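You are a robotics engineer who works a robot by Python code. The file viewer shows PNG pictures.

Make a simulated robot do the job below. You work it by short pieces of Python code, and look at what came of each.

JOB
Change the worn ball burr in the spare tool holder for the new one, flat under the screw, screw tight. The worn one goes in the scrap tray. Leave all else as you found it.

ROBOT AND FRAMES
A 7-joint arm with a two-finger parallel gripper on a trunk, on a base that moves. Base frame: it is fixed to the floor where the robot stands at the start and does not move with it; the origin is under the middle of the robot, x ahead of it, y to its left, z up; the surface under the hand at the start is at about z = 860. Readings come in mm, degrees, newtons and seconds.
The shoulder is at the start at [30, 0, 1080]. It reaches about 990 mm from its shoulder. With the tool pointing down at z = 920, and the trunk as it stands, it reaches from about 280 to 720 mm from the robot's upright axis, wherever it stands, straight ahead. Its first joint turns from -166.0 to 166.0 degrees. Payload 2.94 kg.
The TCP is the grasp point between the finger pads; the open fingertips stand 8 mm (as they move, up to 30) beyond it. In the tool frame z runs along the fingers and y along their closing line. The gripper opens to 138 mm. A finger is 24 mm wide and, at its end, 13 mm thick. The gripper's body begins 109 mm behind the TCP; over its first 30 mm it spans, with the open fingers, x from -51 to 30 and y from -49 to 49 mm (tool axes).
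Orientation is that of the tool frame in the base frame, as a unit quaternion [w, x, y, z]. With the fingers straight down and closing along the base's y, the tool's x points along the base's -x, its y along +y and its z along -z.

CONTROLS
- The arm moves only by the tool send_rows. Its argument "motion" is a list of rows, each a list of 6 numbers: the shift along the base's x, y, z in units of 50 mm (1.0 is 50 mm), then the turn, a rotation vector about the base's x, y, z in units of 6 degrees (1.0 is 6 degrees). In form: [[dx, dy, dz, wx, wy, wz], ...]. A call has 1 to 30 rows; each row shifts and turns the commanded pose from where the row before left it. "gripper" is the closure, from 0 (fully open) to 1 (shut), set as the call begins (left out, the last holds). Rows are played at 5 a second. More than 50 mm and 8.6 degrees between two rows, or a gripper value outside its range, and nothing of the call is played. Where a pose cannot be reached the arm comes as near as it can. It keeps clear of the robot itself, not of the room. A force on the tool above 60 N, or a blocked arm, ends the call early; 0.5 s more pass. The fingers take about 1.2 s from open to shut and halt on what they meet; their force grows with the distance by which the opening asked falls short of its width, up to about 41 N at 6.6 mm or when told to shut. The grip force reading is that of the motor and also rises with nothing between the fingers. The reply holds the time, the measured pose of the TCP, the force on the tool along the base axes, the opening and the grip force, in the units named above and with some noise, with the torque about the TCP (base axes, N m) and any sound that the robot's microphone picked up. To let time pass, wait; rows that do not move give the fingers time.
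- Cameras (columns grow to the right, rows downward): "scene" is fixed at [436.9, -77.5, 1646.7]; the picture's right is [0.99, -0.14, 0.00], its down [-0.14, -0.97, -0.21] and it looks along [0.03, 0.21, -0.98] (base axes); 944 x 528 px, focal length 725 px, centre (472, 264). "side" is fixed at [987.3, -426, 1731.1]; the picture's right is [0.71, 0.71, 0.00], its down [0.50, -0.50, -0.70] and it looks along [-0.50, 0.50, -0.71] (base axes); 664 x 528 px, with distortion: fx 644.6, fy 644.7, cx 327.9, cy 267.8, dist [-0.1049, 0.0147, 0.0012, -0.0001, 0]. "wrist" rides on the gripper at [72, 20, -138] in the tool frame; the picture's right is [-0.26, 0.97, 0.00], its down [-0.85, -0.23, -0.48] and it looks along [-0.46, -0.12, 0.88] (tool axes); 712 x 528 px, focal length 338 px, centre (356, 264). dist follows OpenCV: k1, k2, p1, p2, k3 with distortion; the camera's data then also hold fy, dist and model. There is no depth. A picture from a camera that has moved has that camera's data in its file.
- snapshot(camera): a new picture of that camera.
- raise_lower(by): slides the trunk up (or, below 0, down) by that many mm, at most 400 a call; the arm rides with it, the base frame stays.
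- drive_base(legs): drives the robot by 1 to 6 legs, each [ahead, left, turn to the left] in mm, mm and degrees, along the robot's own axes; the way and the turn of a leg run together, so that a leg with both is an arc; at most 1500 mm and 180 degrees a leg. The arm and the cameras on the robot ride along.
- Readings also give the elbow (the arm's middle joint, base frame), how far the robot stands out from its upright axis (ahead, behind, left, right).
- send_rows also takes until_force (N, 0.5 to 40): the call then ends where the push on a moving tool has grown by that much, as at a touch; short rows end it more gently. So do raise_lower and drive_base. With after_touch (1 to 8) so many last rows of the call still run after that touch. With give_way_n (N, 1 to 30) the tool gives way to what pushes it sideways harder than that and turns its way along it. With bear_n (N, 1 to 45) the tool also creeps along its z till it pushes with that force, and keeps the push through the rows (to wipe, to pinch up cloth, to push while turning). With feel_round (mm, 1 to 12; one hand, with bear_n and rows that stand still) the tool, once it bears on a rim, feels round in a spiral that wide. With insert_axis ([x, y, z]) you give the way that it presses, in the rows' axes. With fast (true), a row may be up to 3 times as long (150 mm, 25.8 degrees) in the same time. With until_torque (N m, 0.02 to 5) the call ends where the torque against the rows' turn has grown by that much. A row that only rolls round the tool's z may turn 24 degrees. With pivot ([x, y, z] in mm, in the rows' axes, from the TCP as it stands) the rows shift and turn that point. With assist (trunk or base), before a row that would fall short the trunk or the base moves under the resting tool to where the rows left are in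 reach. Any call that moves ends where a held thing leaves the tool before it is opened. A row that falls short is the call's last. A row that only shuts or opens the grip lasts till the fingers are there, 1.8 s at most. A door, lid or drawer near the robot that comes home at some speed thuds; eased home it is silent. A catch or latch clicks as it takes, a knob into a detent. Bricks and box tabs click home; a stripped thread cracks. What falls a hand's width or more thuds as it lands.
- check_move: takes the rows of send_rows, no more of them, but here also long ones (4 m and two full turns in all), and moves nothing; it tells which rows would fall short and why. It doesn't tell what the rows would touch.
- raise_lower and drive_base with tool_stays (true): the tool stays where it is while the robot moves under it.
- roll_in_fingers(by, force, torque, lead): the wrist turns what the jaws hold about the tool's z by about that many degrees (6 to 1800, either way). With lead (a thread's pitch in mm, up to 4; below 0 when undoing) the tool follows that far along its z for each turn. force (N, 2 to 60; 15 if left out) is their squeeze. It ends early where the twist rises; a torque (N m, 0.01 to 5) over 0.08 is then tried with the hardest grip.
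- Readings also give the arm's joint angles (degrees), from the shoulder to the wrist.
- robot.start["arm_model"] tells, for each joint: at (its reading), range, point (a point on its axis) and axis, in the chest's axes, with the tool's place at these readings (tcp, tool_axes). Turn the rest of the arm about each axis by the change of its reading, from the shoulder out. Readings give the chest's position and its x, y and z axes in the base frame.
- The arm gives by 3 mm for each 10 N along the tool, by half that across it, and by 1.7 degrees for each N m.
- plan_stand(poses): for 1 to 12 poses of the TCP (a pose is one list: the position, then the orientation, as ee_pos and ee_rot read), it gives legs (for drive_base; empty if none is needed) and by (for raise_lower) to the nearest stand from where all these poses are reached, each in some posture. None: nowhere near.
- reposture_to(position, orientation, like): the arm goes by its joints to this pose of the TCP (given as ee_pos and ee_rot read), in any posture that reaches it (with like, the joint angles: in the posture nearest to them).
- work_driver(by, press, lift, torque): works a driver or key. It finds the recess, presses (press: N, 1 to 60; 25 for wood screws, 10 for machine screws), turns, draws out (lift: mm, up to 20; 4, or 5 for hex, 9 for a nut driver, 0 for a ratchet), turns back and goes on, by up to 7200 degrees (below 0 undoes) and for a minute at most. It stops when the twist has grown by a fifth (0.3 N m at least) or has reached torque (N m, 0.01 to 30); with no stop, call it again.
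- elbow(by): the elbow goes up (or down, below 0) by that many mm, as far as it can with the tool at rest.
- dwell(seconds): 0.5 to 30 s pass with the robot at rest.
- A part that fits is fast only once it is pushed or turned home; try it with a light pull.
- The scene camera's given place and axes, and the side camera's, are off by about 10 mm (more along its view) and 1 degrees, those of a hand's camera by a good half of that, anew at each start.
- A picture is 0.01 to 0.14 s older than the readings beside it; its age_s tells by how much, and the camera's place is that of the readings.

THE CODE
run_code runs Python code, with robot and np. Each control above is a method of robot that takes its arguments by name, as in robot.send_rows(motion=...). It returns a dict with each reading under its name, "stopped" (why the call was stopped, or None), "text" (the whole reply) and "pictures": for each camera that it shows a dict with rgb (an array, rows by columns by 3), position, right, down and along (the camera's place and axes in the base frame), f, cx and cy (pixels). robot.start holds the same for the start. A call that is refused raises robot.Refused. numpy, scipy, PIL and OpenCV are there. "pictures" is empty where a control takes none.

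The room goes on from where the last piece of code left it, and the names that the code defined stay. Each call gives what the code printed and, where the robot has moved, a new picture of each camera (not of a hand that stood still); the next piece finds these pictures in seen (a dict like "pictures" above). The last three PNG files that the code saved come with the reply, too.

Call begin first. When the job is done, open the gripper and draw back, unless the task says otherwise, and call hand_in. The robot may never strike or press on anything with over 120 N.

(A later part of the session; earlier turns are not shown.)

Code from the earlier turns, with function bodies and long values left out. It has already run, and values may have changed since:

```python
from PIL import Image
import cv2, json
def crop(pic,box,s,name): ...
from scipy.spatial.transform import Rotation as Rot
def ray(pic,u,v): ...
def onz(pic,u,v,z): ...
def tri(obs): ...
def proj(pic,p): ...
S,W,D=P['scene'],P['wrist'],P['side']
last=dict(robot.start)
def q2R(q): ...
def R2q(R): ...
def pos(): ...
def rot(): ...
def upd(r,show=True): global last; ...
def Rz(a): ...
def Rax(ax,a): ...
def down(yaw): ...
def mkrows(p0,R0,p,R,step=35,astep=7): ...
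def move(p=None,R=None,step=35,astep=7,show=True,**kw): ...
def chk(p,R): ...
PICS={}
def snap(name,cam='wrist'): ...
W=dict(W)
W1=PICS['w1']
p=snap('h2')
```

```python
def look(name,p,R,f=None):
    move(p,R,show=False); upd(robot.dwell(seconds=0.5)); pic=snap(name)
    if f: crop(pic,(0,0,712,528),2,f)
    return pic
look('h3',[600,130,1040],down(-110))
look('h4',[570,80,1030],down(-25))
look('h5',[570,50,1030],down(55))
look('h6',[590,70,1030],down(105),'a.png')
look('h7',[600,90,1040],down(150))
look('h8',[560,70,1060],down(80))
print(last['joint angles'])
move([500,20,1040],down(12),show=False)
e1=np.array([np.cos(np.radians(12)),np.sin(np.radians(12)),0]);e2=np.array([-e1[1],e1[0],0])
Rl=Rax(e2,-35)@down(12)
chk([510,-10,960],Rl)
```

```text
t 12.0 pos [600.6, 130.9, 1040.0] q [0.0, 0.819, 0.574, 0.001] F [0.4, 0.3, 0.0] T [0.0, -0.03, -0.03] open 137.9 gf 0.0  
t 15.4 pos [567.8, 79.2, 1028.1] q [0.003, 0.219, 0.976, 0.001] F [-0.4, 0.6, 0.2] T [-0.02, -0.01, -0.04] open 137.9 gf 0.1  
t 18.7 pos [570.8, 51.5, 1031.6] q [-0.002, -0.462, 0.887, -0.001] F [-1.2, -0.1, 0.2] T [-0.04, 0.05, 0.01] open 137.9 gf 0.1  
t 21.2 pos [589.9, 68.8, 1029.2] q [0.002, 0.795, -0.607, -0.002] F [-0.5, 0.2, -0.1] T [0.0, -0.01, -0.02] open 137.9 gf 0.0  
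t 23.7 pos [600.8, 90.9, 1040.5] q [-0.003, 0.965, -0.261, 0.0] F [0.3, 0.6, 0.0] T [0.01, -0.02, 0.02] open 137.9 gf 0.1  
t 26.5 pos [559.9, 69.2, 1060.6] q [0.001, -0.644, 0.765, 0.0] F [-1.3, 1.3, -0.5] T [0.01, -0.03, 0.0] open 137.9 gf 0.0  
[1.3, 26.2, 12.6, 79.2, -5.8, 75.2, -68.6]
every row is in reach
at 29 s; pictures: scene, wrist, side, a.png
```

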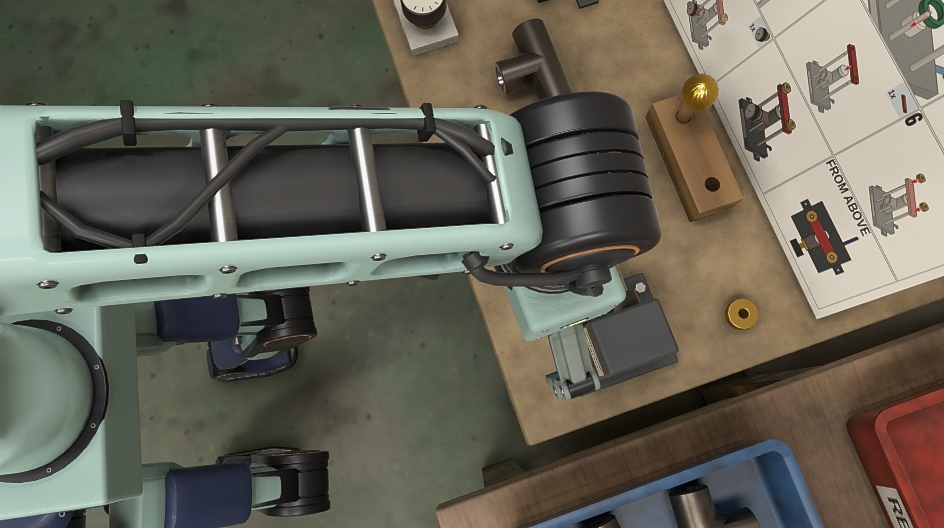

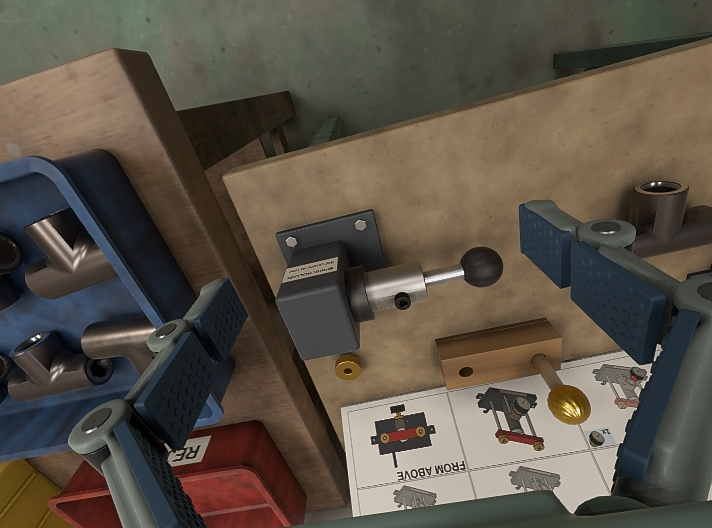

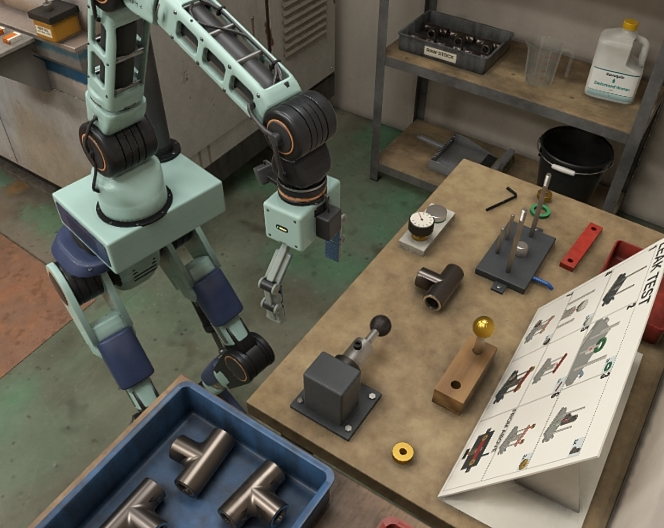

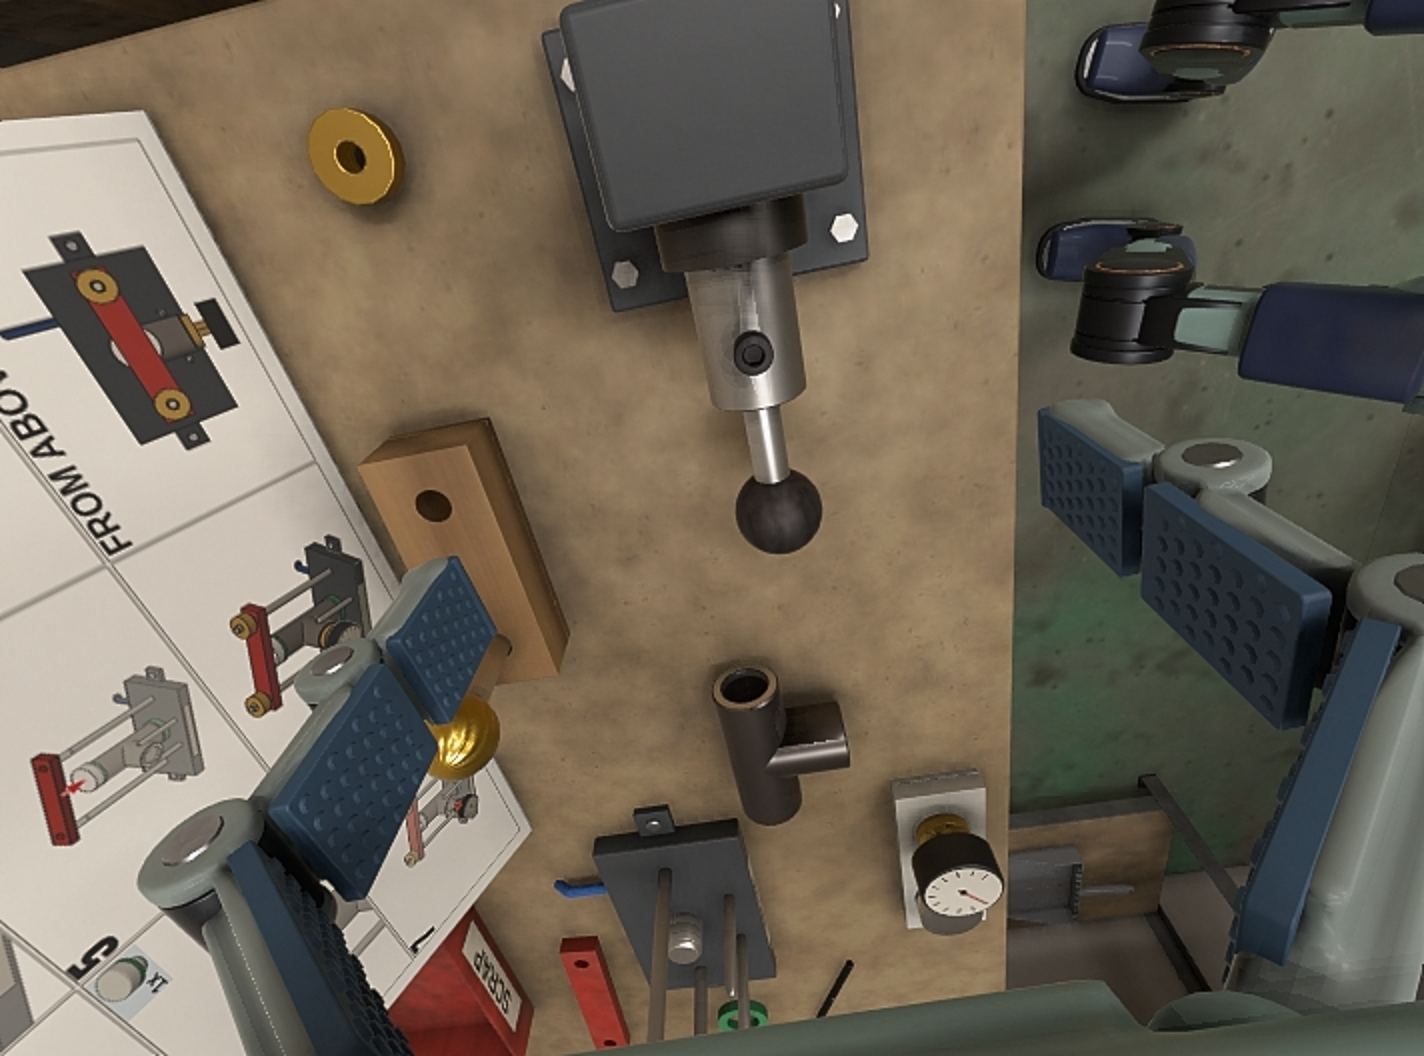

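```python
PICS['h9']=snap('h9')
print('nb corner',tri([(PICS['h9'],110,48),(S,437,510)]))
print('bin corner',tri([(PICS['h9'],40,157),(PICS['h1'],35,128)]))
pic=look('h10',[520,15,975],Rl)
im=Image.fromarray(pic['rgb']).rotate(180); im.resize((1424,1056),Image.BICUBIC).save('a.png')
```

```text
nb corner (array([ 390.68, -161.61,  870.18]), [1.9, 1.9])
bin corner (array([ 476.44, -297.94,  803.99]), [12.8, 12.8])
t 30.9 pos [517.6, 14.7, 972.9] q [0.298, -0.101, 0.949, 0.028] F [0.2, -0.8, -0.4] T [0.01, 0.0, 0.01] open 137.9 gf 0.0
at 31 s; pictures: scene, wrist, side, a.png
```

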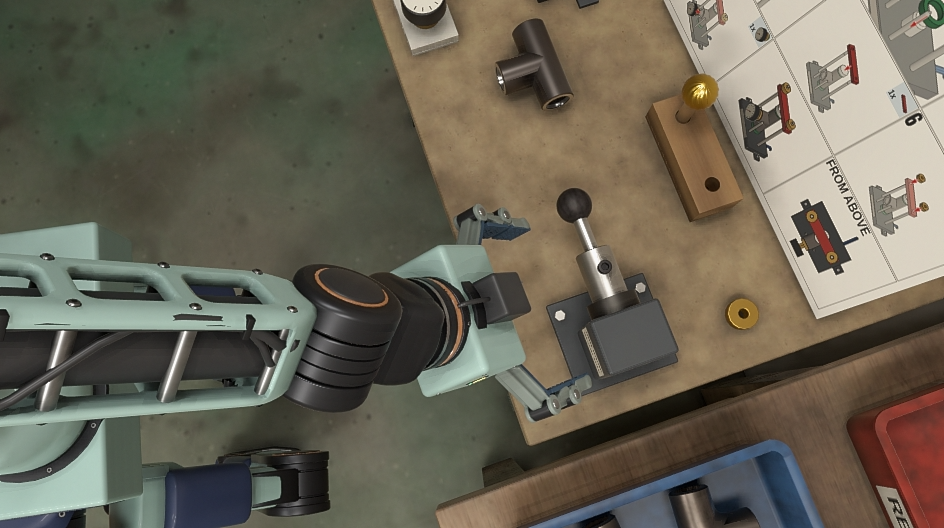

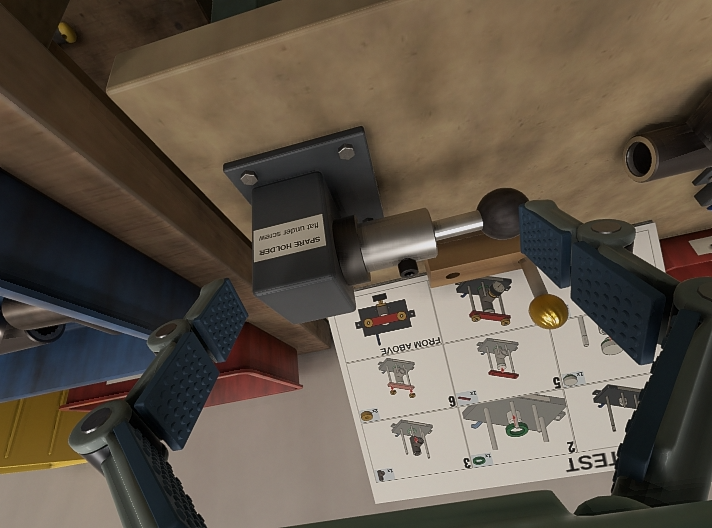

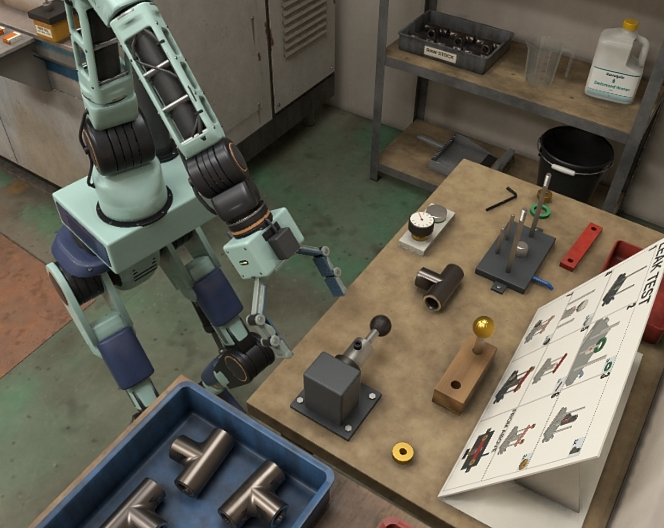

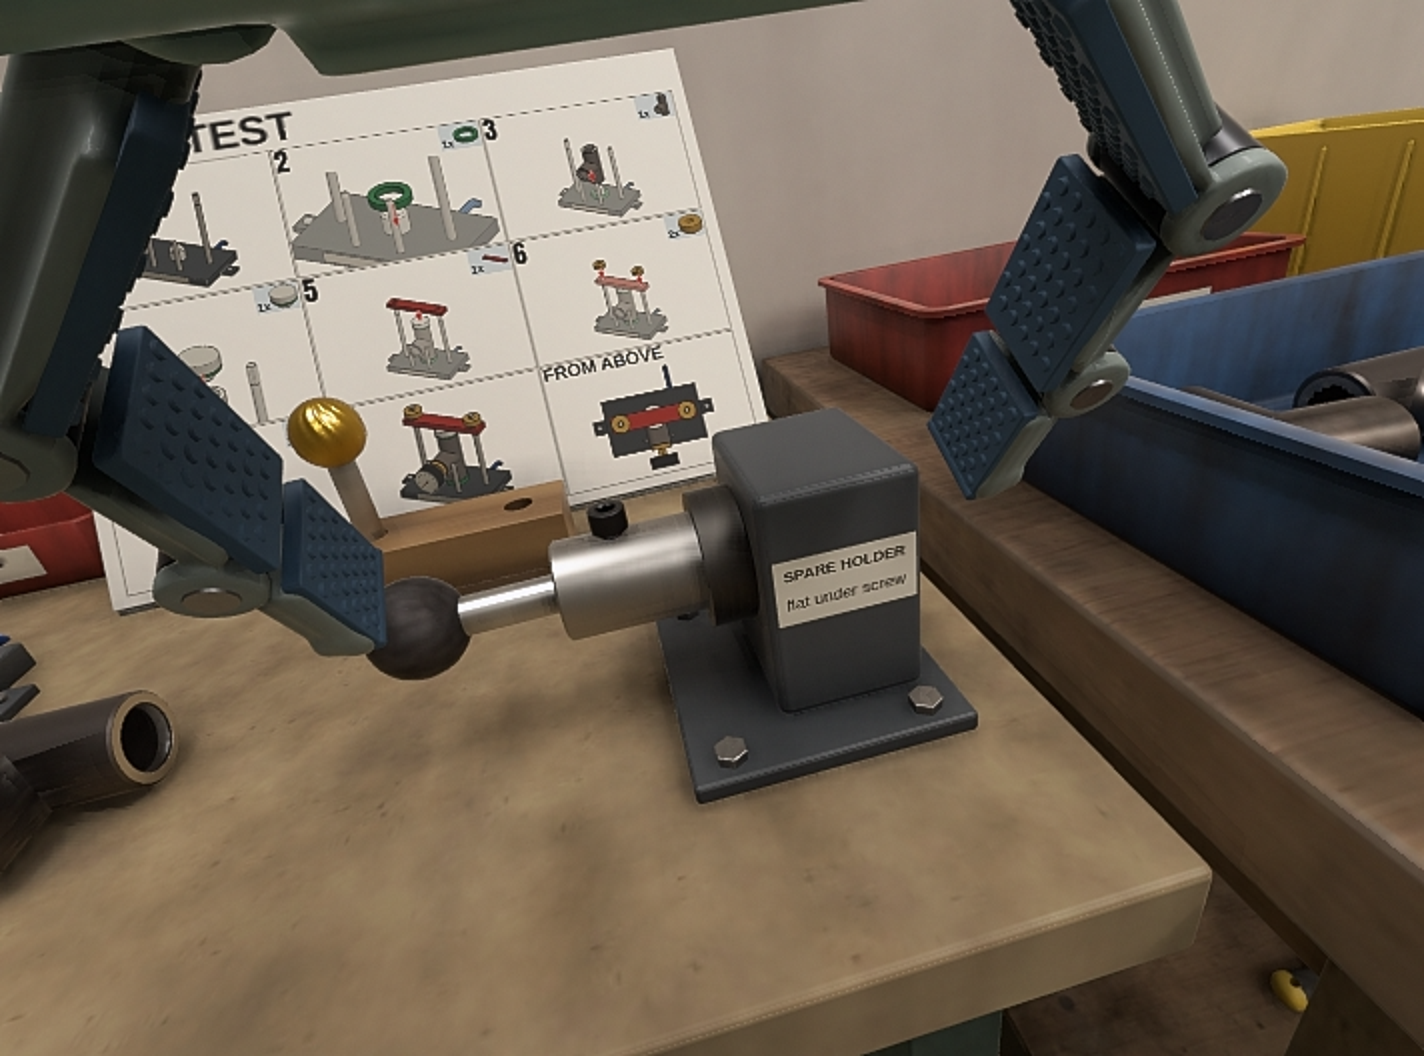

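```python
look('h11',[560,90,1010],Rax(e2,-30)@down(12))
look('h12',[580,100,1020],Rax(e1,-30)@down(-40),'a.png')
look('h13',[590,110,1030],down(12))
look('h14',[590,90,1030],Rax(e1,25)@down(60))
look('h15',[640,160,1050],down(30),'b.png')
print(last['joint angles'])
```

```text
t 32.4 pos [562.5, 89.4, 1010.2] q [0.257, -0.104, 0.96, 0.029] F [0.4, 0.0, 0.2] T [0.0, 0.01, 0.04] open 137.9 gf 0.2  
t 35.1 pos [578.5, 102.5, 1021.9] q [0.139, 0.333, 0.906, -0.219] F [0.1, 0.2, 0.0] T [-0.01, 0.02, 0.0] open 137.9 gf 0.1  
t 37.8 pos [589.2, 108.7, 1031.5] q [-0.001, -0.105, 0.994, -0.004] F [0.6, -0.4, 0.0] T [0.01, 0.03, -0.01] open 137.9 gf 0.1  
t 40.3 pos [590.2, 91.1, 1028.0] q [0.065, -0.489, 0.844, 0.21] F [0.5, -0.7, -0.3] T [0.02, 0.0, 0.01] open 137.9 gf 0.1  
t 42.5 pos [639.9, 159.1, 1050.2] q [0.0, -0.258, 0.966, -0.002] F [-0.1, 0.9, 0.5] T [0.01, 0.0, -0.01] open 137.9 gf 0.0  
[-14.3, 45.1, 0.8, 48.6, -0.8, 86.4, -15.0]
at 42 s; pictures: scene, wrist, side, a.png, b.png
```

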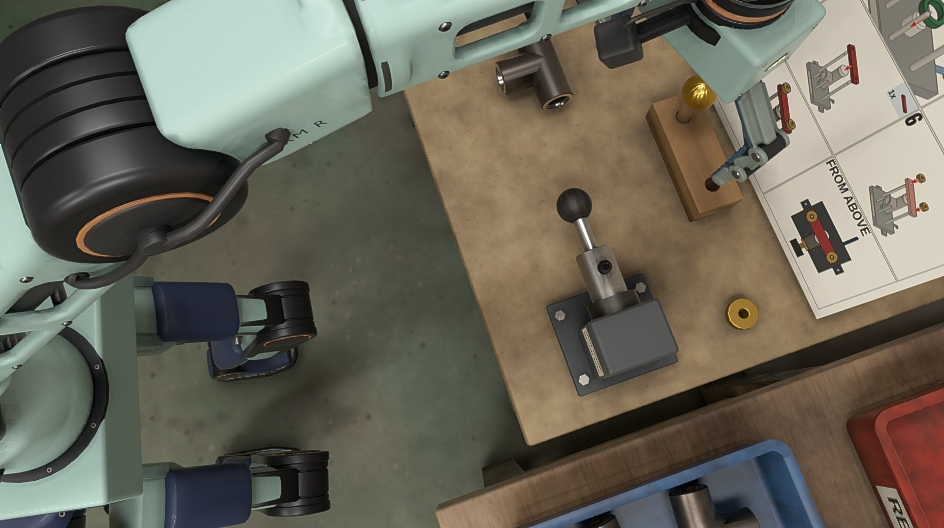

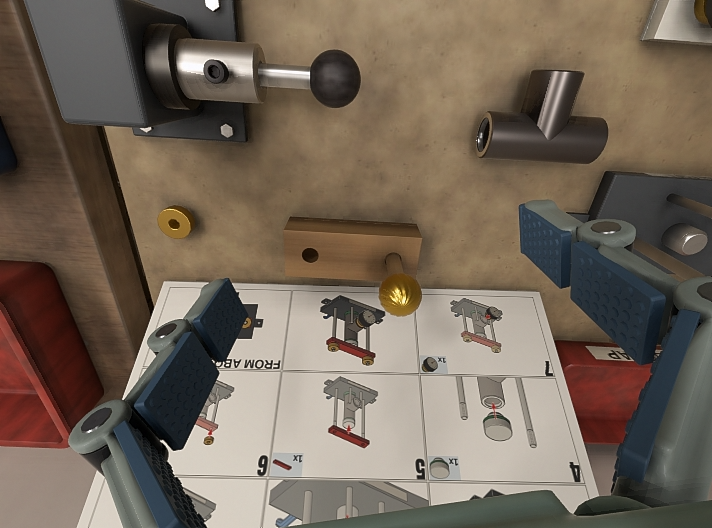

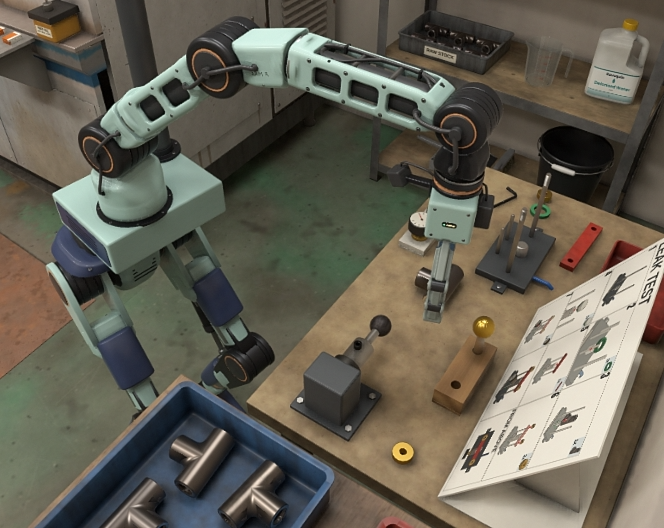

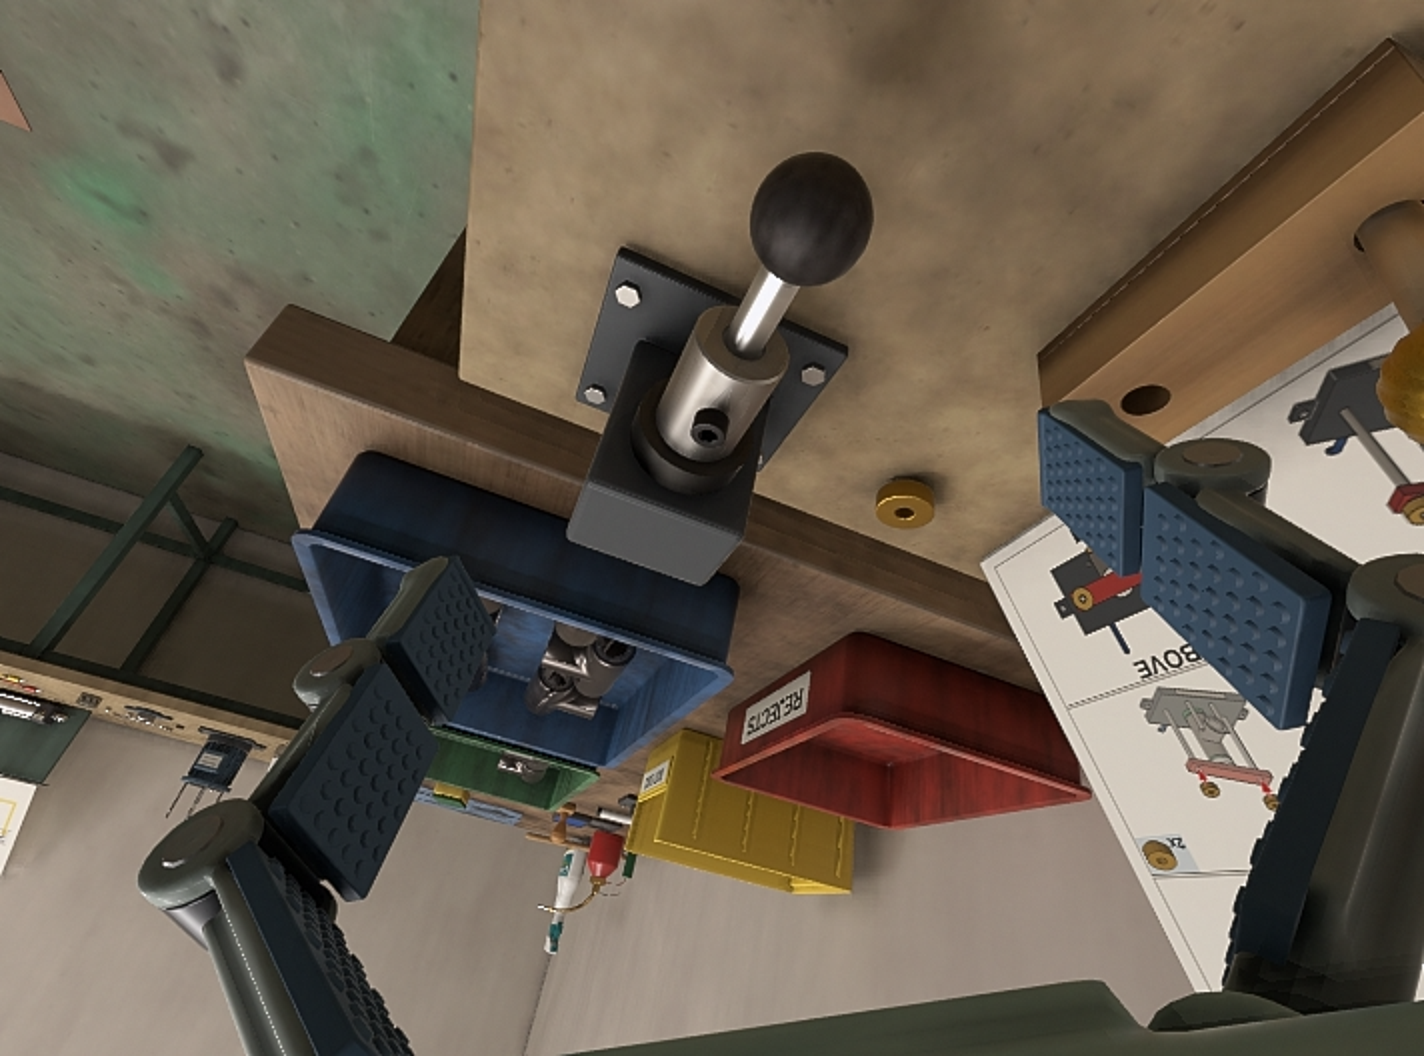

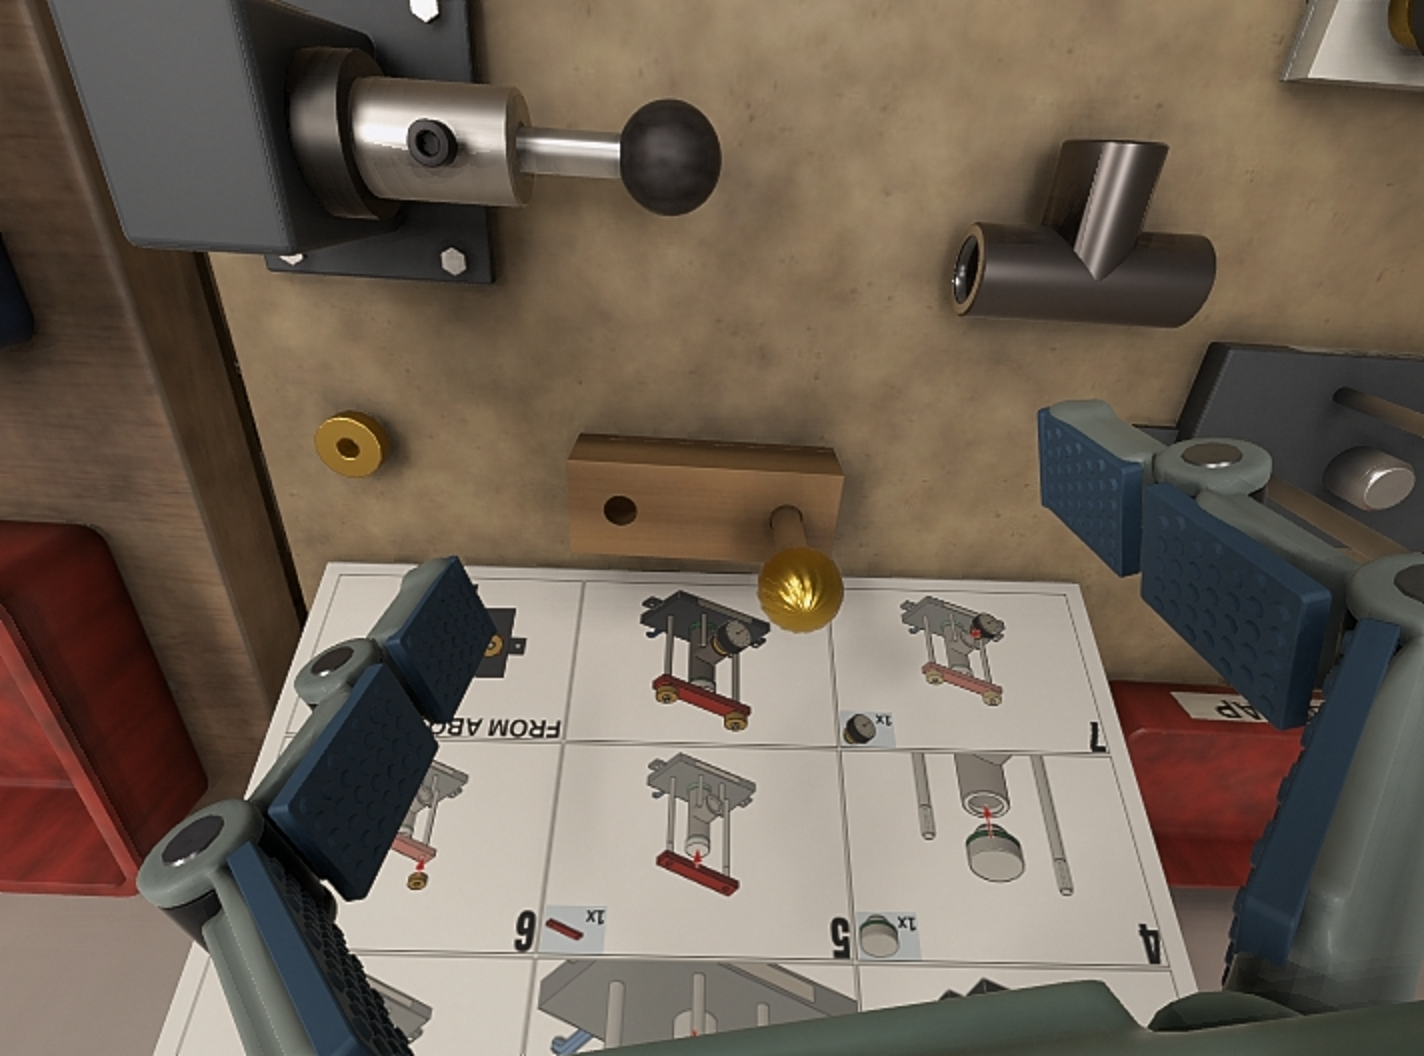

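```python
import itertools,time
from scipy.optimize import least_squares
from scipy.sparse import lil_matrix
names=['w0','w1']+['h%d'%i for i in range(1,16)]
mask=np.full((528,712),255,np.uint8)
cv2.fillPoly(mask,[np.array([[60,528],[62,410],[140,325],[200,275],[238,270],[256,320],[225,380],[185,455],[215,528]])],0)
cv2.fillPoly(mask,[np.array([[512,195],[560,192],[640,215],[712,268],[712,528],[255,528],[550,483],[605,485],[635,375],[512,260]])],0)
def camR(p): return np.array([p['right'],p['down'],p['along']],float).T
def orth(M): u,s,v=np.linalg.svd(M); return u@v
# rectified views on bench plane and on card plane
def rectify(pic,o,a,b,res,size,m=None):
    K=np.array([[pic['f'],0,pic['cx']],[0,pic['f'],pic['cy']],[0,0,1]]);Rc=orth(camR(pic))
    H=K@Rc.T@np.c_[a*res,b*res,o-pic['position']]
    g=cv2.cvtColor(pic['rgb'],cv2.COLOR_RGB2GRAY)
    im=cv2.warpPerspective(g,H,size,flags=cv2.INTER_CUBIC|cv2.WARP_INVERSE_MAP)
    mm=cv2.warpPerspective(mask if m is None else m,H,size,flags=cv2.INTER_NEAREST|cv2.WARP_INVERSE_MAP)
    yy,xx=np.mgrid[:size[1],:size[0]]; mm[(H[2,0]*xx+H[2,1]*yy+H[2,2])<=0]=0
    return im,mm,H
print(tri([(PICS['h15'],164.5,281.5),(PICS['h1'],332.5,393),(PICS['h2'],530,329)]))
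print(tri([(PICS['h15'],539,292),(W1,310,359),(W,578,319)]))
print(tri([(PICS['h10'],375,504),(PICS['h11'],*proj(PICS['h11'],[1000,20,1100]))]))
print('5 corner',tri([(PICS['h15'],428,478),(PICS['h10'],560,389),(W,512,502)]))
print('mid',tri([(PICS['h15'],283,371),(PICS['h1'],469,458),(W,428,449)]))
print('mid2',tri([(PICS['h15'],420,373),(PICS['h1'],603,434),(W,511,420)]))
ims=[]
for n in ['h1','h2','h6','h15']:
    im,mm,H=rectify(PICS[n],np.array([450,-130,860.]),np.array([1.,0,0]),np.array([0,1.,0]),0.7,(600,700)); ims.append(im*(mm>0))
Image.fromarray(np.vstack([np.hstack(ims[:2]),np.hstack(ims[2:])])).save('a.png')
```

```text
(array([808.79, -17.73, 870.46]), [2.0, 2.8, 4.4])
(array([720.1 , 391.62, 865.58]), [2.4, 2.1, 1.8])
(array([ 880.61,   22.92, 1107.53]), [12.8, 12.8])
5 corner (array([ 796.4 ,  236.68, 1041.7 ]), [15.6, 16.0, 21.7])
mid (array([821.33, 132.07, 953.99]), [2.4, 3.1, 5.0])
mid2 (array([781.03, 252.9 , 961.15]), [2.1, 2.5, 2.6])
at 42 s; pictures: a.png
```

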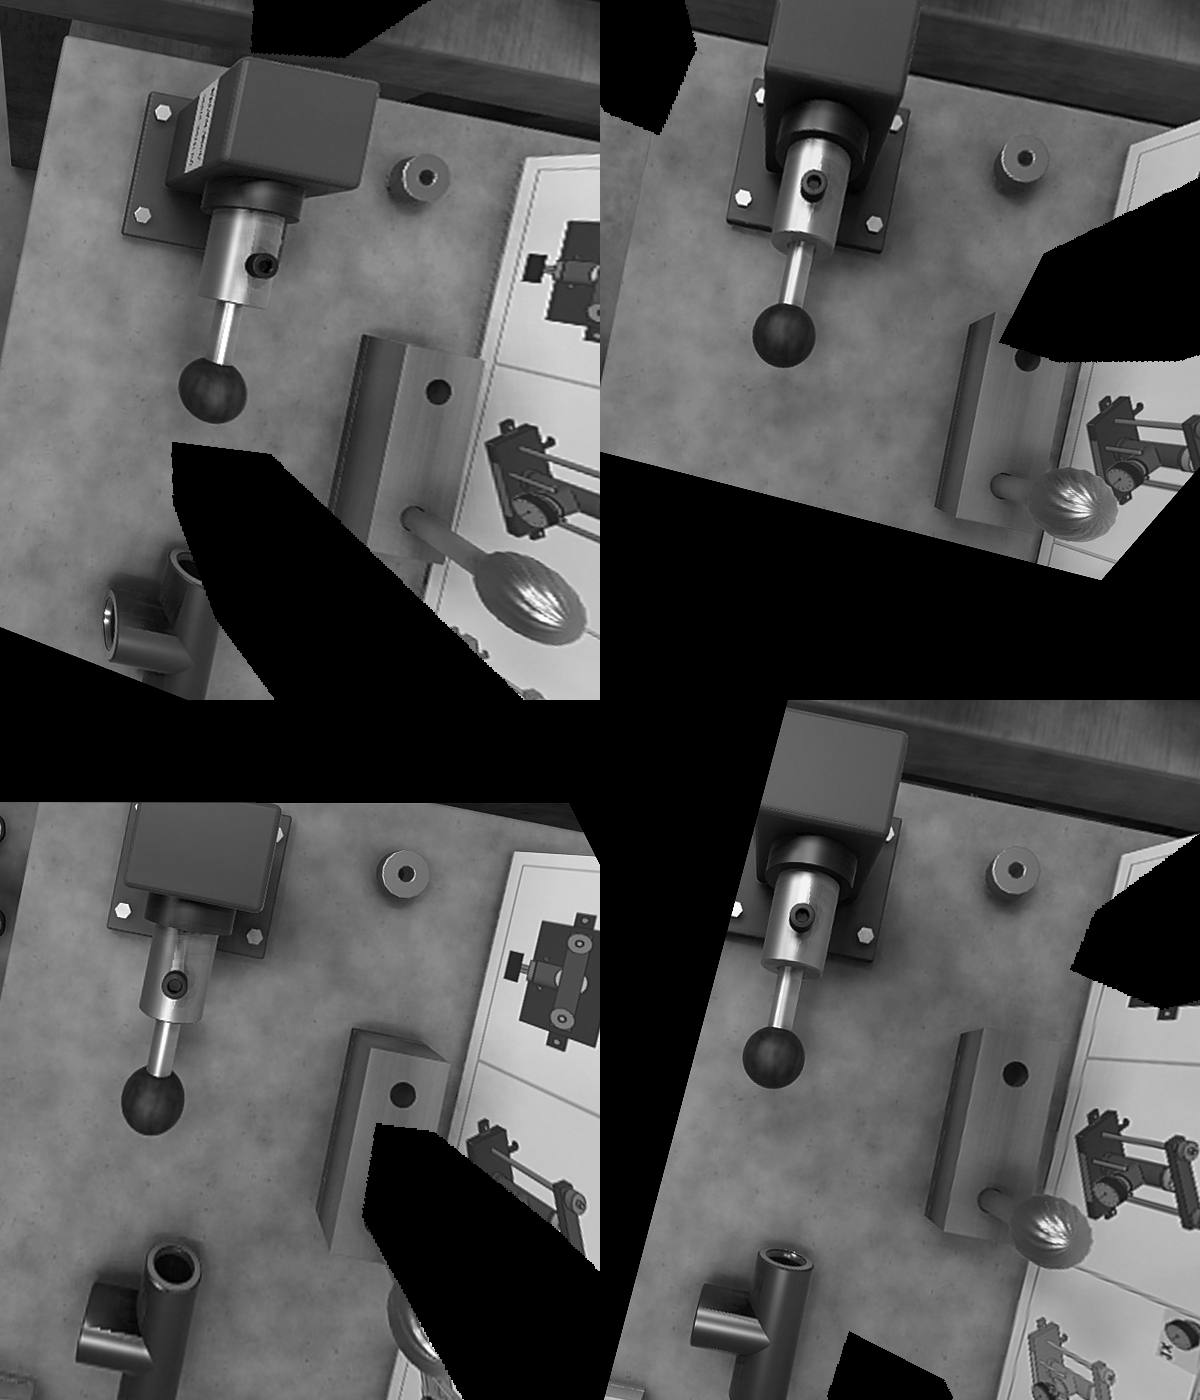

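```python
def hp(im,s1=0.9,s2=7):
    f=im.astype(np.float32); return cv2.GaussianBlur(f,(0,0),s1)-cv2.GaussianBlur(f,(0,0),s2)
def subpix(r,x,y):
    def f(a,b,c): 
        d=a-2*b+c; return 0 if d>=0 else 0.5*(a-c)/d
    return x+f(r[y,x-1],r[y,x],r[y,x+1]),y+f(r[y-1,x],r[y,x],r[y+1,x])
def tracks_on(pics,o,a,b,res,size,hw=16,sr=26,step=22,th=0.8,maxstd=1e9,masks={}):
    RR={}
    for n,p in pics.items():
        im,mm,H=rectify(p,o,a,b,res,size,masks.get(n)); RR[n]=(hp(im),mm,H)
    T=[]
    for y in range(hw+sr,size[1]-hw-sr,step):
        for x in range(hw+sr,size[0]-hw-sr,step):
            Pw=o+a*res*x+b*res*y
            vis=[n for n in RR if RR[n][1][y-hw-6:y+hw+7,x-hw-6:x+hw+7].min()>0]
            vis=[n for n in vis if RR[n][0][y-hw:y+hw+1,x-hw:x+hw+1].std()<maxstd]
            if len(vis)<3: continue
            def sc(n):
                h=RR[n][2];q=h@[x,y,1]; return abs(np.linalg.det(h))/q[2]**3
            ref=max(vis,key=sc); t=RR[ref][0][y-hw:y+hw+1,x-hw:x+hw+1]
            gx,gy=np.gradient(t);ev=np.linalg.eigvalsh([[np.sum(gx*gx),np.sum(gx*gy)],[np.sum(gx*gy),np.sum(gy*gy)]])
            if ev[0]<0.3*ev[1]: continue
            tr={}
            for n in vis:
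                r=cv2.matchTemplate(RR[n][0][y-hw-sr:y+hw+sr+1,x-hw-sr:x+hw+sr+1],t,cv2.TM_CCOEFF_NORMED)
                _,mx,_,(px,py)=cv2.minMaxLoc(r)
                if mx<th or not(0<px<2*sr and 0<py<2*sr): continue
                px,py=subpix(r,px,py); q=RR[n][2]@[x+px-sr,y+py-sr,1]; tr[n]=q[:2]/q[2]
            if len(tr)>=3: T.append((Pw,tr))
    return T
pics={n:PICS[n] for n in names}
t0=time.time()
T1=tracks_on(pics,np.array([400,-150,860.]),np.array([1.,0,0]),np.array([0,1.,0]),0.7,(650,900),maxstd=4)
c0=np.array([812,-20,866.]);ca=np.array([720-812,391+20,0.]);ca/=np.linalg.norm(ca);cb=np.array([821,132,954.])-c0;cb-=ca*(cb@ca);cb/=np.linalg.norm(cb)
print(ca,cb)
T2=tracks_on(pics,c0-30*ca-20*cb,ca,cb,0.8,(620,420),th=0.85,sr=22)
print(len(T1),sum(len(t[1]) for t in T1),len(T2),sum(len(t[1]) for t in T2),time.time()-t0)
from collections import Counter
print(Counter(n for t in T1+T2 for n in t[1]))
```

```text
[-0.22  0.98  0.  ] [0.42 0.09 0.9 ]
362 3052 122 812 4.050360679626465
Counter({'h8': 331, 'w0': 328, 'h14': 294, 'h6': 293, 'h15': 254, 'h13': 253, 'h5': 239, 'h4': 217, 'h7': 217, 'w1': 216, 'h1': 202, 'h11': 199, 'h9': 194, 'h3': 191, 'h10': 184, 'h2': 147, 'h12': 105})
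at 42 s; pictures: none, as the robot has not moved
```

```python
def BA(pics,T,planeN,sp=0.4,sa=0.1,verbose=True):
    ns=list(pics);idx={n:i for i,n in enumerate(ns)}
    C0=np.array([pics[n]['position'] for n in ns],float);R0=np.array([orth(camR(pics[n])) for n in ns])
    oi=[];oj=[];uv=[]
    for j,(Pw,tr) in enumerate(T):
        for n,q in tr.items():
            if n in idx: oi.append(idx[n]);oj.append(j);uv.append(q)
    oi=np.array(oi);oj=np.array(oj);uv=np.array(uv);nv=len(ns);npt=len(T)
    def unpack(x):
        return x[:3],x[3:6],x[6:9],x[9:9+6*nv].reshape(nv,6),x[9+6*nv:].reshape(npt,3)
    def cams(x):
        dt,dr,k,V,X=unpack(x)
        Rv=Rot.from_rotvec(np.radians(V[:,3:])).as_matrix()
        R=Rv@R0@Rot.from_rotvec(np.radians(dr)).as_matrix()
        C=C0+R0@dt+V[:,:3]
        return R,C
    def res(x):
        dt,dr,k,V,X=unpack(x);R,C=cams(x)
        q=np.einsum('nji,nj->ni',R[oi],X[oj]-C[oi])
        e=(q[:,:2]/q[:,2:]*(338+k[0])+[356+k[1],264+k[2]]-uv)/0.3
        e=e/np.sqrt(np.sqrt(1+(e**2).sum(1,keepdims=True)/2))
        return np.r_[e.ravel(),(V/[sp,sp,sp,sa,sa,sa]).ravel(),k/[0.3,0.6,0.6]]
    x=np.r_[np.zeros(9+6*nv),np.array([t[0] for t in T]).ravel()]
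    m=len(oi);J=lil_matrix((2*m+6*nv+3,len(x)),dtype=int)
    for a in range(2):
        r=2*np.arange(m)+a
        for c in range(9): J[r,c]=1
        for c in range(6): J[r,9+6*oi+c]=1
        for c in range(3): J[r,9+6*nv+3*oj+c]=1
    for c in range(6*nv): J[2*m+c,9+c]=1
    for c in range(3): J[2*m+6*nv+c,6+c]=1
    from scipy.optimize._numdiff import approx_derivative,group_columns
    from scipy.sparse.linalg import spsolve
    from scipy.sparse import identity
    J=J.tocsr();g=group_columns(J)
    for it in range(25):
        Jm=approx_derivative(res,x,method='2-point',abs_step=1e-5,sparsity=(J,g));r=res(x)
        A=(Jm.T@Jm+1e-4*identity(len(x))).tocsc()
        dx=spsolve(A,-Jm.T@r);s=1
        while (res(x+s*dx)**2).sum()>(r**2).sum() and s>1e-3: s/=2
        x=x+s*dx
        if np.abs(s*dx[:9+6*nv]).max()<2e-3: break
    dt,dr,k,V,X=unpack(x);R,C=cams(x)
    q=np.einsum('nji,nj->ni',R[oi],X[oj]-C[oi]);e=np.linalg.norm(q[:,:2]/q[:,2:]*(338+k[0])+[356+k[1],264+k[2]]-uv,axis=1)
    print('it',it,'dt',dt,'dr',dr,'k',k,'med err',np.median(e),np.percentile(e,90))
    if verbose:
        for n,v in zip(ns,V): print(n,v)
    Xp=X[:planeN];ok=np.abs(Xp[:,2]-np.median(Xp[:,2]))<2
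    c=np.linalg.lstsq(np.c_[Xp[ok,0]-600,Xp[ok,1]-100,np.ones(ok.sum())],Xp[ok,2],rcond=None)[0];print('plane',c[0]*57.3,c[1]*57.3,c[2],ok.sum())
    return dt,dr,k,dict(zip(ns,zip(R,C))),X
t0=time.time()
dt,dr,kk,CAM,X=BA(pics,T1+T2,len(T1));print(time.time()-t0)
```

```text
it 24 dt [-11.    -6.71   2.34] dr [-0.45  0.07  0.27] k [ 0.15 -0.83 -0.67] med err 1.4942230404937145 5.926859269879413
w0 [ 0.76 -0.08 -0.43  0.09 -0.04  0.06]
w1 [-0.29  0.44 -0.98 -0.37  0.08  0.09]
h1 [ 0.93 -0.65  0.81  0.15 -0.02  0.02]
h2 [ 0.39  0.34  0.65  0.08 -0.09 -0.01]
h3 [-0.26  0.71 -0.69  0.32  0.08 -0.12]
h4 [ 0.24 -0.26  0.72  0.01 -0.17 -0.04]
h5 [-0.86 -0.05 -0.11 -0.05  0.09  0.08]
h6 [ 0.05 -0.2   0.29  0.01  0.01 -0.1 ]
h7 [ 0.69  1.48 -0.9   0.15 -0.07 -0.12]
h8 [ 0.72 -0.14 -0.89  0.14  0.13 -0.19]
h9 [-0.27 -0.34 -0.47 -0.01 -0.02  0.17]
h10 [-0.99 -0.67  1.12  0.04  0.11  0.02]
h11 [-0.87  1.03 -0.15  0.05  0.02 -0.04]
h12 [ 1.18 -1.36 -0.76 -0.05 -0.07 -0.01]
h13 [ 0.87 -0.11 -0.16  0.03 -0.09  0.11]
h14 [-1.63 -0.3   0.56  0.07 -0.13  0.06]
h15 [-0.66  0.18  1.4   0.01 -0.03  0.03]
plane 0.16333671328445115 0.09309181607838121 858.2191838849028 307
3.8038437366485596
at 42 s; pictures: none, as the robot has not moved
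```

```python
def resid(T,X,CAM,k):
    out=[]
    for j,(Pw,tr) in enumerate(T):
        for n,q in tr.items():
            R,C=CAM[n];c=R.T@(X[j]-C);out.append((n,j,q,c[:2]/c[2]*(338+k[0])+[356+k[1],264+k[2]]-q))
    return out
T=T1+T2
o=resid(T,X,CAM,kk)
for n in names: 
    e=np.array([r[3] for r in o if r[0]==n]);print(n,len(e),np.median(e,0),np.median(np.linalg.norm(e,axis=1)).round(2))
ims=[]
for n in ['h1','h6','h15','h8']:
    im=cv2.resize(PICS[n]['rgb'],None,fx=1,fy=1).copy()
    for r in o:
        if r[0]==n: cv2.line(im,tuple(int(v) for v in r[2]),tuple(int(v) for v in r[2]+5*r[3]),(255,0,0),1); cv2.circle(im,tuple(int(v) for v in r[2]),1,(0,0,255))
    ims.append(im)
Image.fromarray(np.vstack([np.hstack(ims[:2]),np.hstack(ims[2:])])).save('a.png')
```

```text
w0 328 [0.04 0.  ] 0.11
w1 216 [ 0.02 -0.01] 0.13
h1 202 [0.05 0.01] 0.15
h2 147 [1.95 2.95] 3.76
h3 191 [5.56 4.52] 7.19
h4 217 [0.4 0.1] 1.48
h5 239 [ 0.63 -0.06] 1.56
h6 293 [ 3.45 -0.95] 3.98
h7 217 [ 5.28 -0.  ] 5.47
h8 331 [ 1.81 -1.12] 2.78
h9 194 [ 0.04 -0.  ] 0.13
h10 184 [ 0.03 -0.01] 0.14
h11 199 [ 0.37 -0.01] 0.6
h12 105 [0.48 0.05] 0.55
h13 253 [ 0.13 -0.  ] 0.24
h14 294 [ 0.28 -0.16] 0.63
h15 254 [ 0.83 -0.03] 1.66
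at 42 s; pictures: a.png
```

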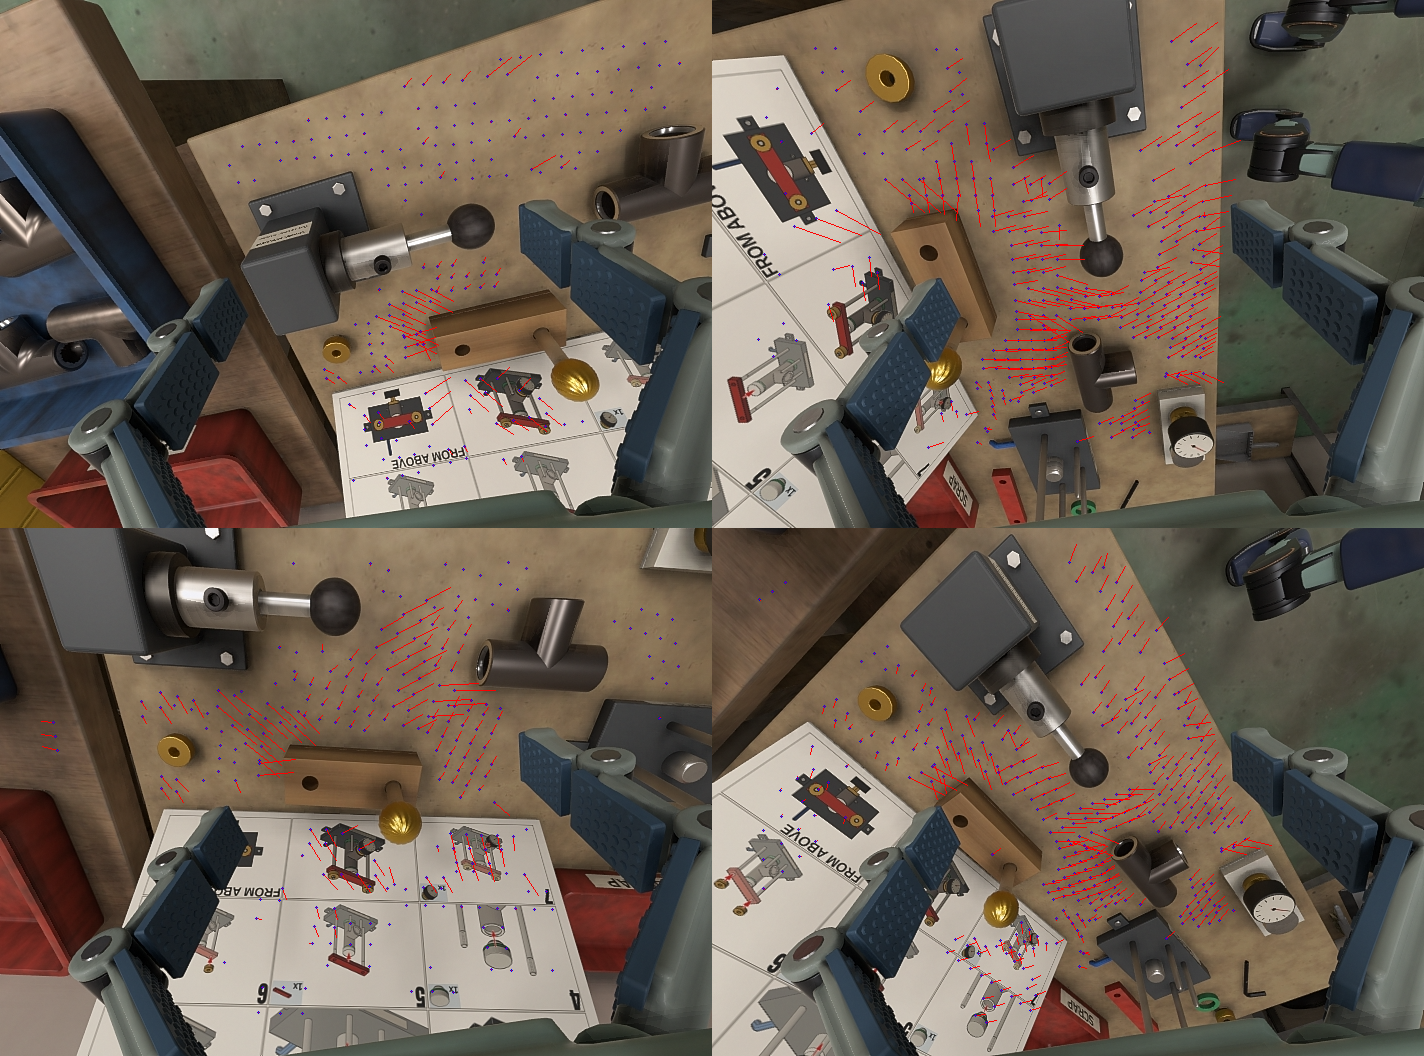

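```python
from scipy.optimize._numdiff import approx_derivative,group_columns
from scipy.sparse.linalg import spsolve
from scipy.sparse import identity
def BA(pics,T,planeN,sp=0.4,sa=0.1,verbose=True,ks=(0.3,0.6,0.6)):
    ns=list(pics);idx={n:i for i,n in enumerate(ns)}
    C0=np.array([pics[n]['position'] for n in ns],float);R0=np.array([orth(camR(pics[n])) for n in ns])
    oi=[];oj=[];uv=[]
    for j,(Pw,tr) in enumerate(T):
        for n,q in tr.items():
            if n in idx: oi.append(idx[n]);oj.append(j);uv.append(q)
    oi=np.array(oi);oj=np.array(oj);uv=np.array(uv);nv=len(ns);npt=len(T);X0=np.array([t[0] for t in T])
    def unpack(x): return x[:3],x[3:6],x[6:9],x[9:9+6*nv].reshape(nv,6),x[9+6*nv:].reshape(npt,3)
    def cams(x):
        dt,dr,k,V,X=unpack(x)
        return Rot.from_rotvec(np.radians(V[:,3:])).as_matrix()@R0@Rot.from_rotvec(np.radians(dr)).as_matrix(),C0+R0@dt+V[:,:3]
    def err(x):
        dt,dr,k,V,X=unpack(x);R,C=cams(x)
        q=np.einsum('nji,nj->ni',R[oi],X[oj]-C[oi])
        return q[:,:2]/q[:,2:]*(338+k[0])+[356+k[1],264+k[2]]-uv
    def res(x,w):
        dt,dr,k,V,X=unpack(x)
        return np.r_[(err(x)*w[:,None]/0.3).ravel(),(V/[sp,sp,sp,sa,sa,sa]).ravel(),k/ks,(X-X0).ravel()/200]
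    x=np.r_[np.zeros(9+6*nv),X0.ravel()]
    m=len(oi);J=lil_matrix((2*m+6*nv+3+3*npt,len(x)),dtype=int)
    for a in range(2):
        r=2*np.arange(m)+a
        for c in range(9): J[r,c]=1
        for c in range(6): J[r,9+6*oi+c]=1
        for c in range(3): J[r,9+6*nv+3*oj+c]=1
    for c in range(6*nv): J[2*m+c,9+c]=1
    for c in range(3): J[2*m+6*nv+c,6+c]=1
    for c in range(3*npt): J[2*m+6*nv+3+c,9+6*nv+c]=1
    J=J.tocsr();g=group_columns(J)
    for it in range(30):
        sc=max(0.3,10*0.6**it);w=1/np.sqrt(1+(err(x)**2).sum(1)/sc**2)
        Jm=approx_derivative(res,x,method='2-point',abs_step=1e-5,sparsity=(J,g),args=(w,));r=res(x,w)
        dx=spsolve((Jm.T@Jm+1e-6*identity(len(x))).tocsc(),-Jm.T@r);x=x+dx
        if it>8 and np.abs(dx[:9+6*nv]).max()<2e-3: break
    dt,dr,k,V,X=unpack(x);R,C=cams(x);e=np.linalg.norm(err(x),axis=1)
    print('it',it,'dt',dt,'dr',dr,'k',k,'med err',np.median(e),np.percentile(e,90))
    if verbose:
        for n,v in zip(ns,V): print(n,v)
    Xp=X[:planeN];ok=np.abs(Xp[:,2]-np.median(Xp[:,2]))<2
    c=np.linalg.lstsq(np.c_[Xp[ok,0]-600,Xp[ok,1]-100,np.ones(ok.sum())],Xp[ok,2],rcond=None)[0];print('plane',c[0]*57.3,c[1]*57.3,c[2],ok.sum())
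    return dt,dr,k,dict(zip(ns,zip(R,C))),X
dt,dr,kk,CAM,X=BA(pics,T1+T2,len(T1))
```

```text
it 10 dt [-7.78 -4.67  1.62] dr [-0.35  0.08  0.21] k [ 0.14 -0.44 -0.36] med err 0.07358515655766373 0.18289074162023167
w0 [ 0.34  0.21 -0.13  0.08 -0.01  0.03]
w1 [-0.04  0.15 -1.09 -0.37  0.08  0.05]
h1 [ 0.58 -0.62  0.94  0.15  0.03  0.  ]
h2 [ 0.5   0.2   0.77  0.04 -0.04  0.02]
h3 [-0.24 -0.   -0.63  0.07  0.04 -0.06]
h4 [ 0.36 -0.03  0.58  0.04 -0.   -0.02]
h5 [-0.25 -0.06 -0.07 -0.    0.05 -0.01]
h6 [-0.32 -0.12  0.69  0.01 -0.01 -0.01]
h7 [ 0.53  0.66 -0.23  0.15 -0.01 -0.03]
h8 [ 0.4   0.04 -0.36  0.06  0.02 -0.07]
h9 [-0.48 -0.4  -0.36  0.01  0.01  0.15]
h10 [-0.52 -0.6   0.52  0.08  0.08  0.02]
h11 [-0.61  1.08 -0.74  0.06  0.02 -0.04]
h12 [ 0.25 -0.79 -0.56 -0.04 -0.01 -0.05]
h13 [ 0.47 -0.27 -0.16  0.05 -0.05  0.09]
h14 [-0.4   0.5  -0.39  0.12 -0.06 -0.02]
h15 [-0.57  0.05  1.23  0.01 -0.03 -0.02]
plane -0.00070368974949861 0.08491281488481128 859.4724895489874 352
at 42 s; pictures: none, as the robot has not moved
```

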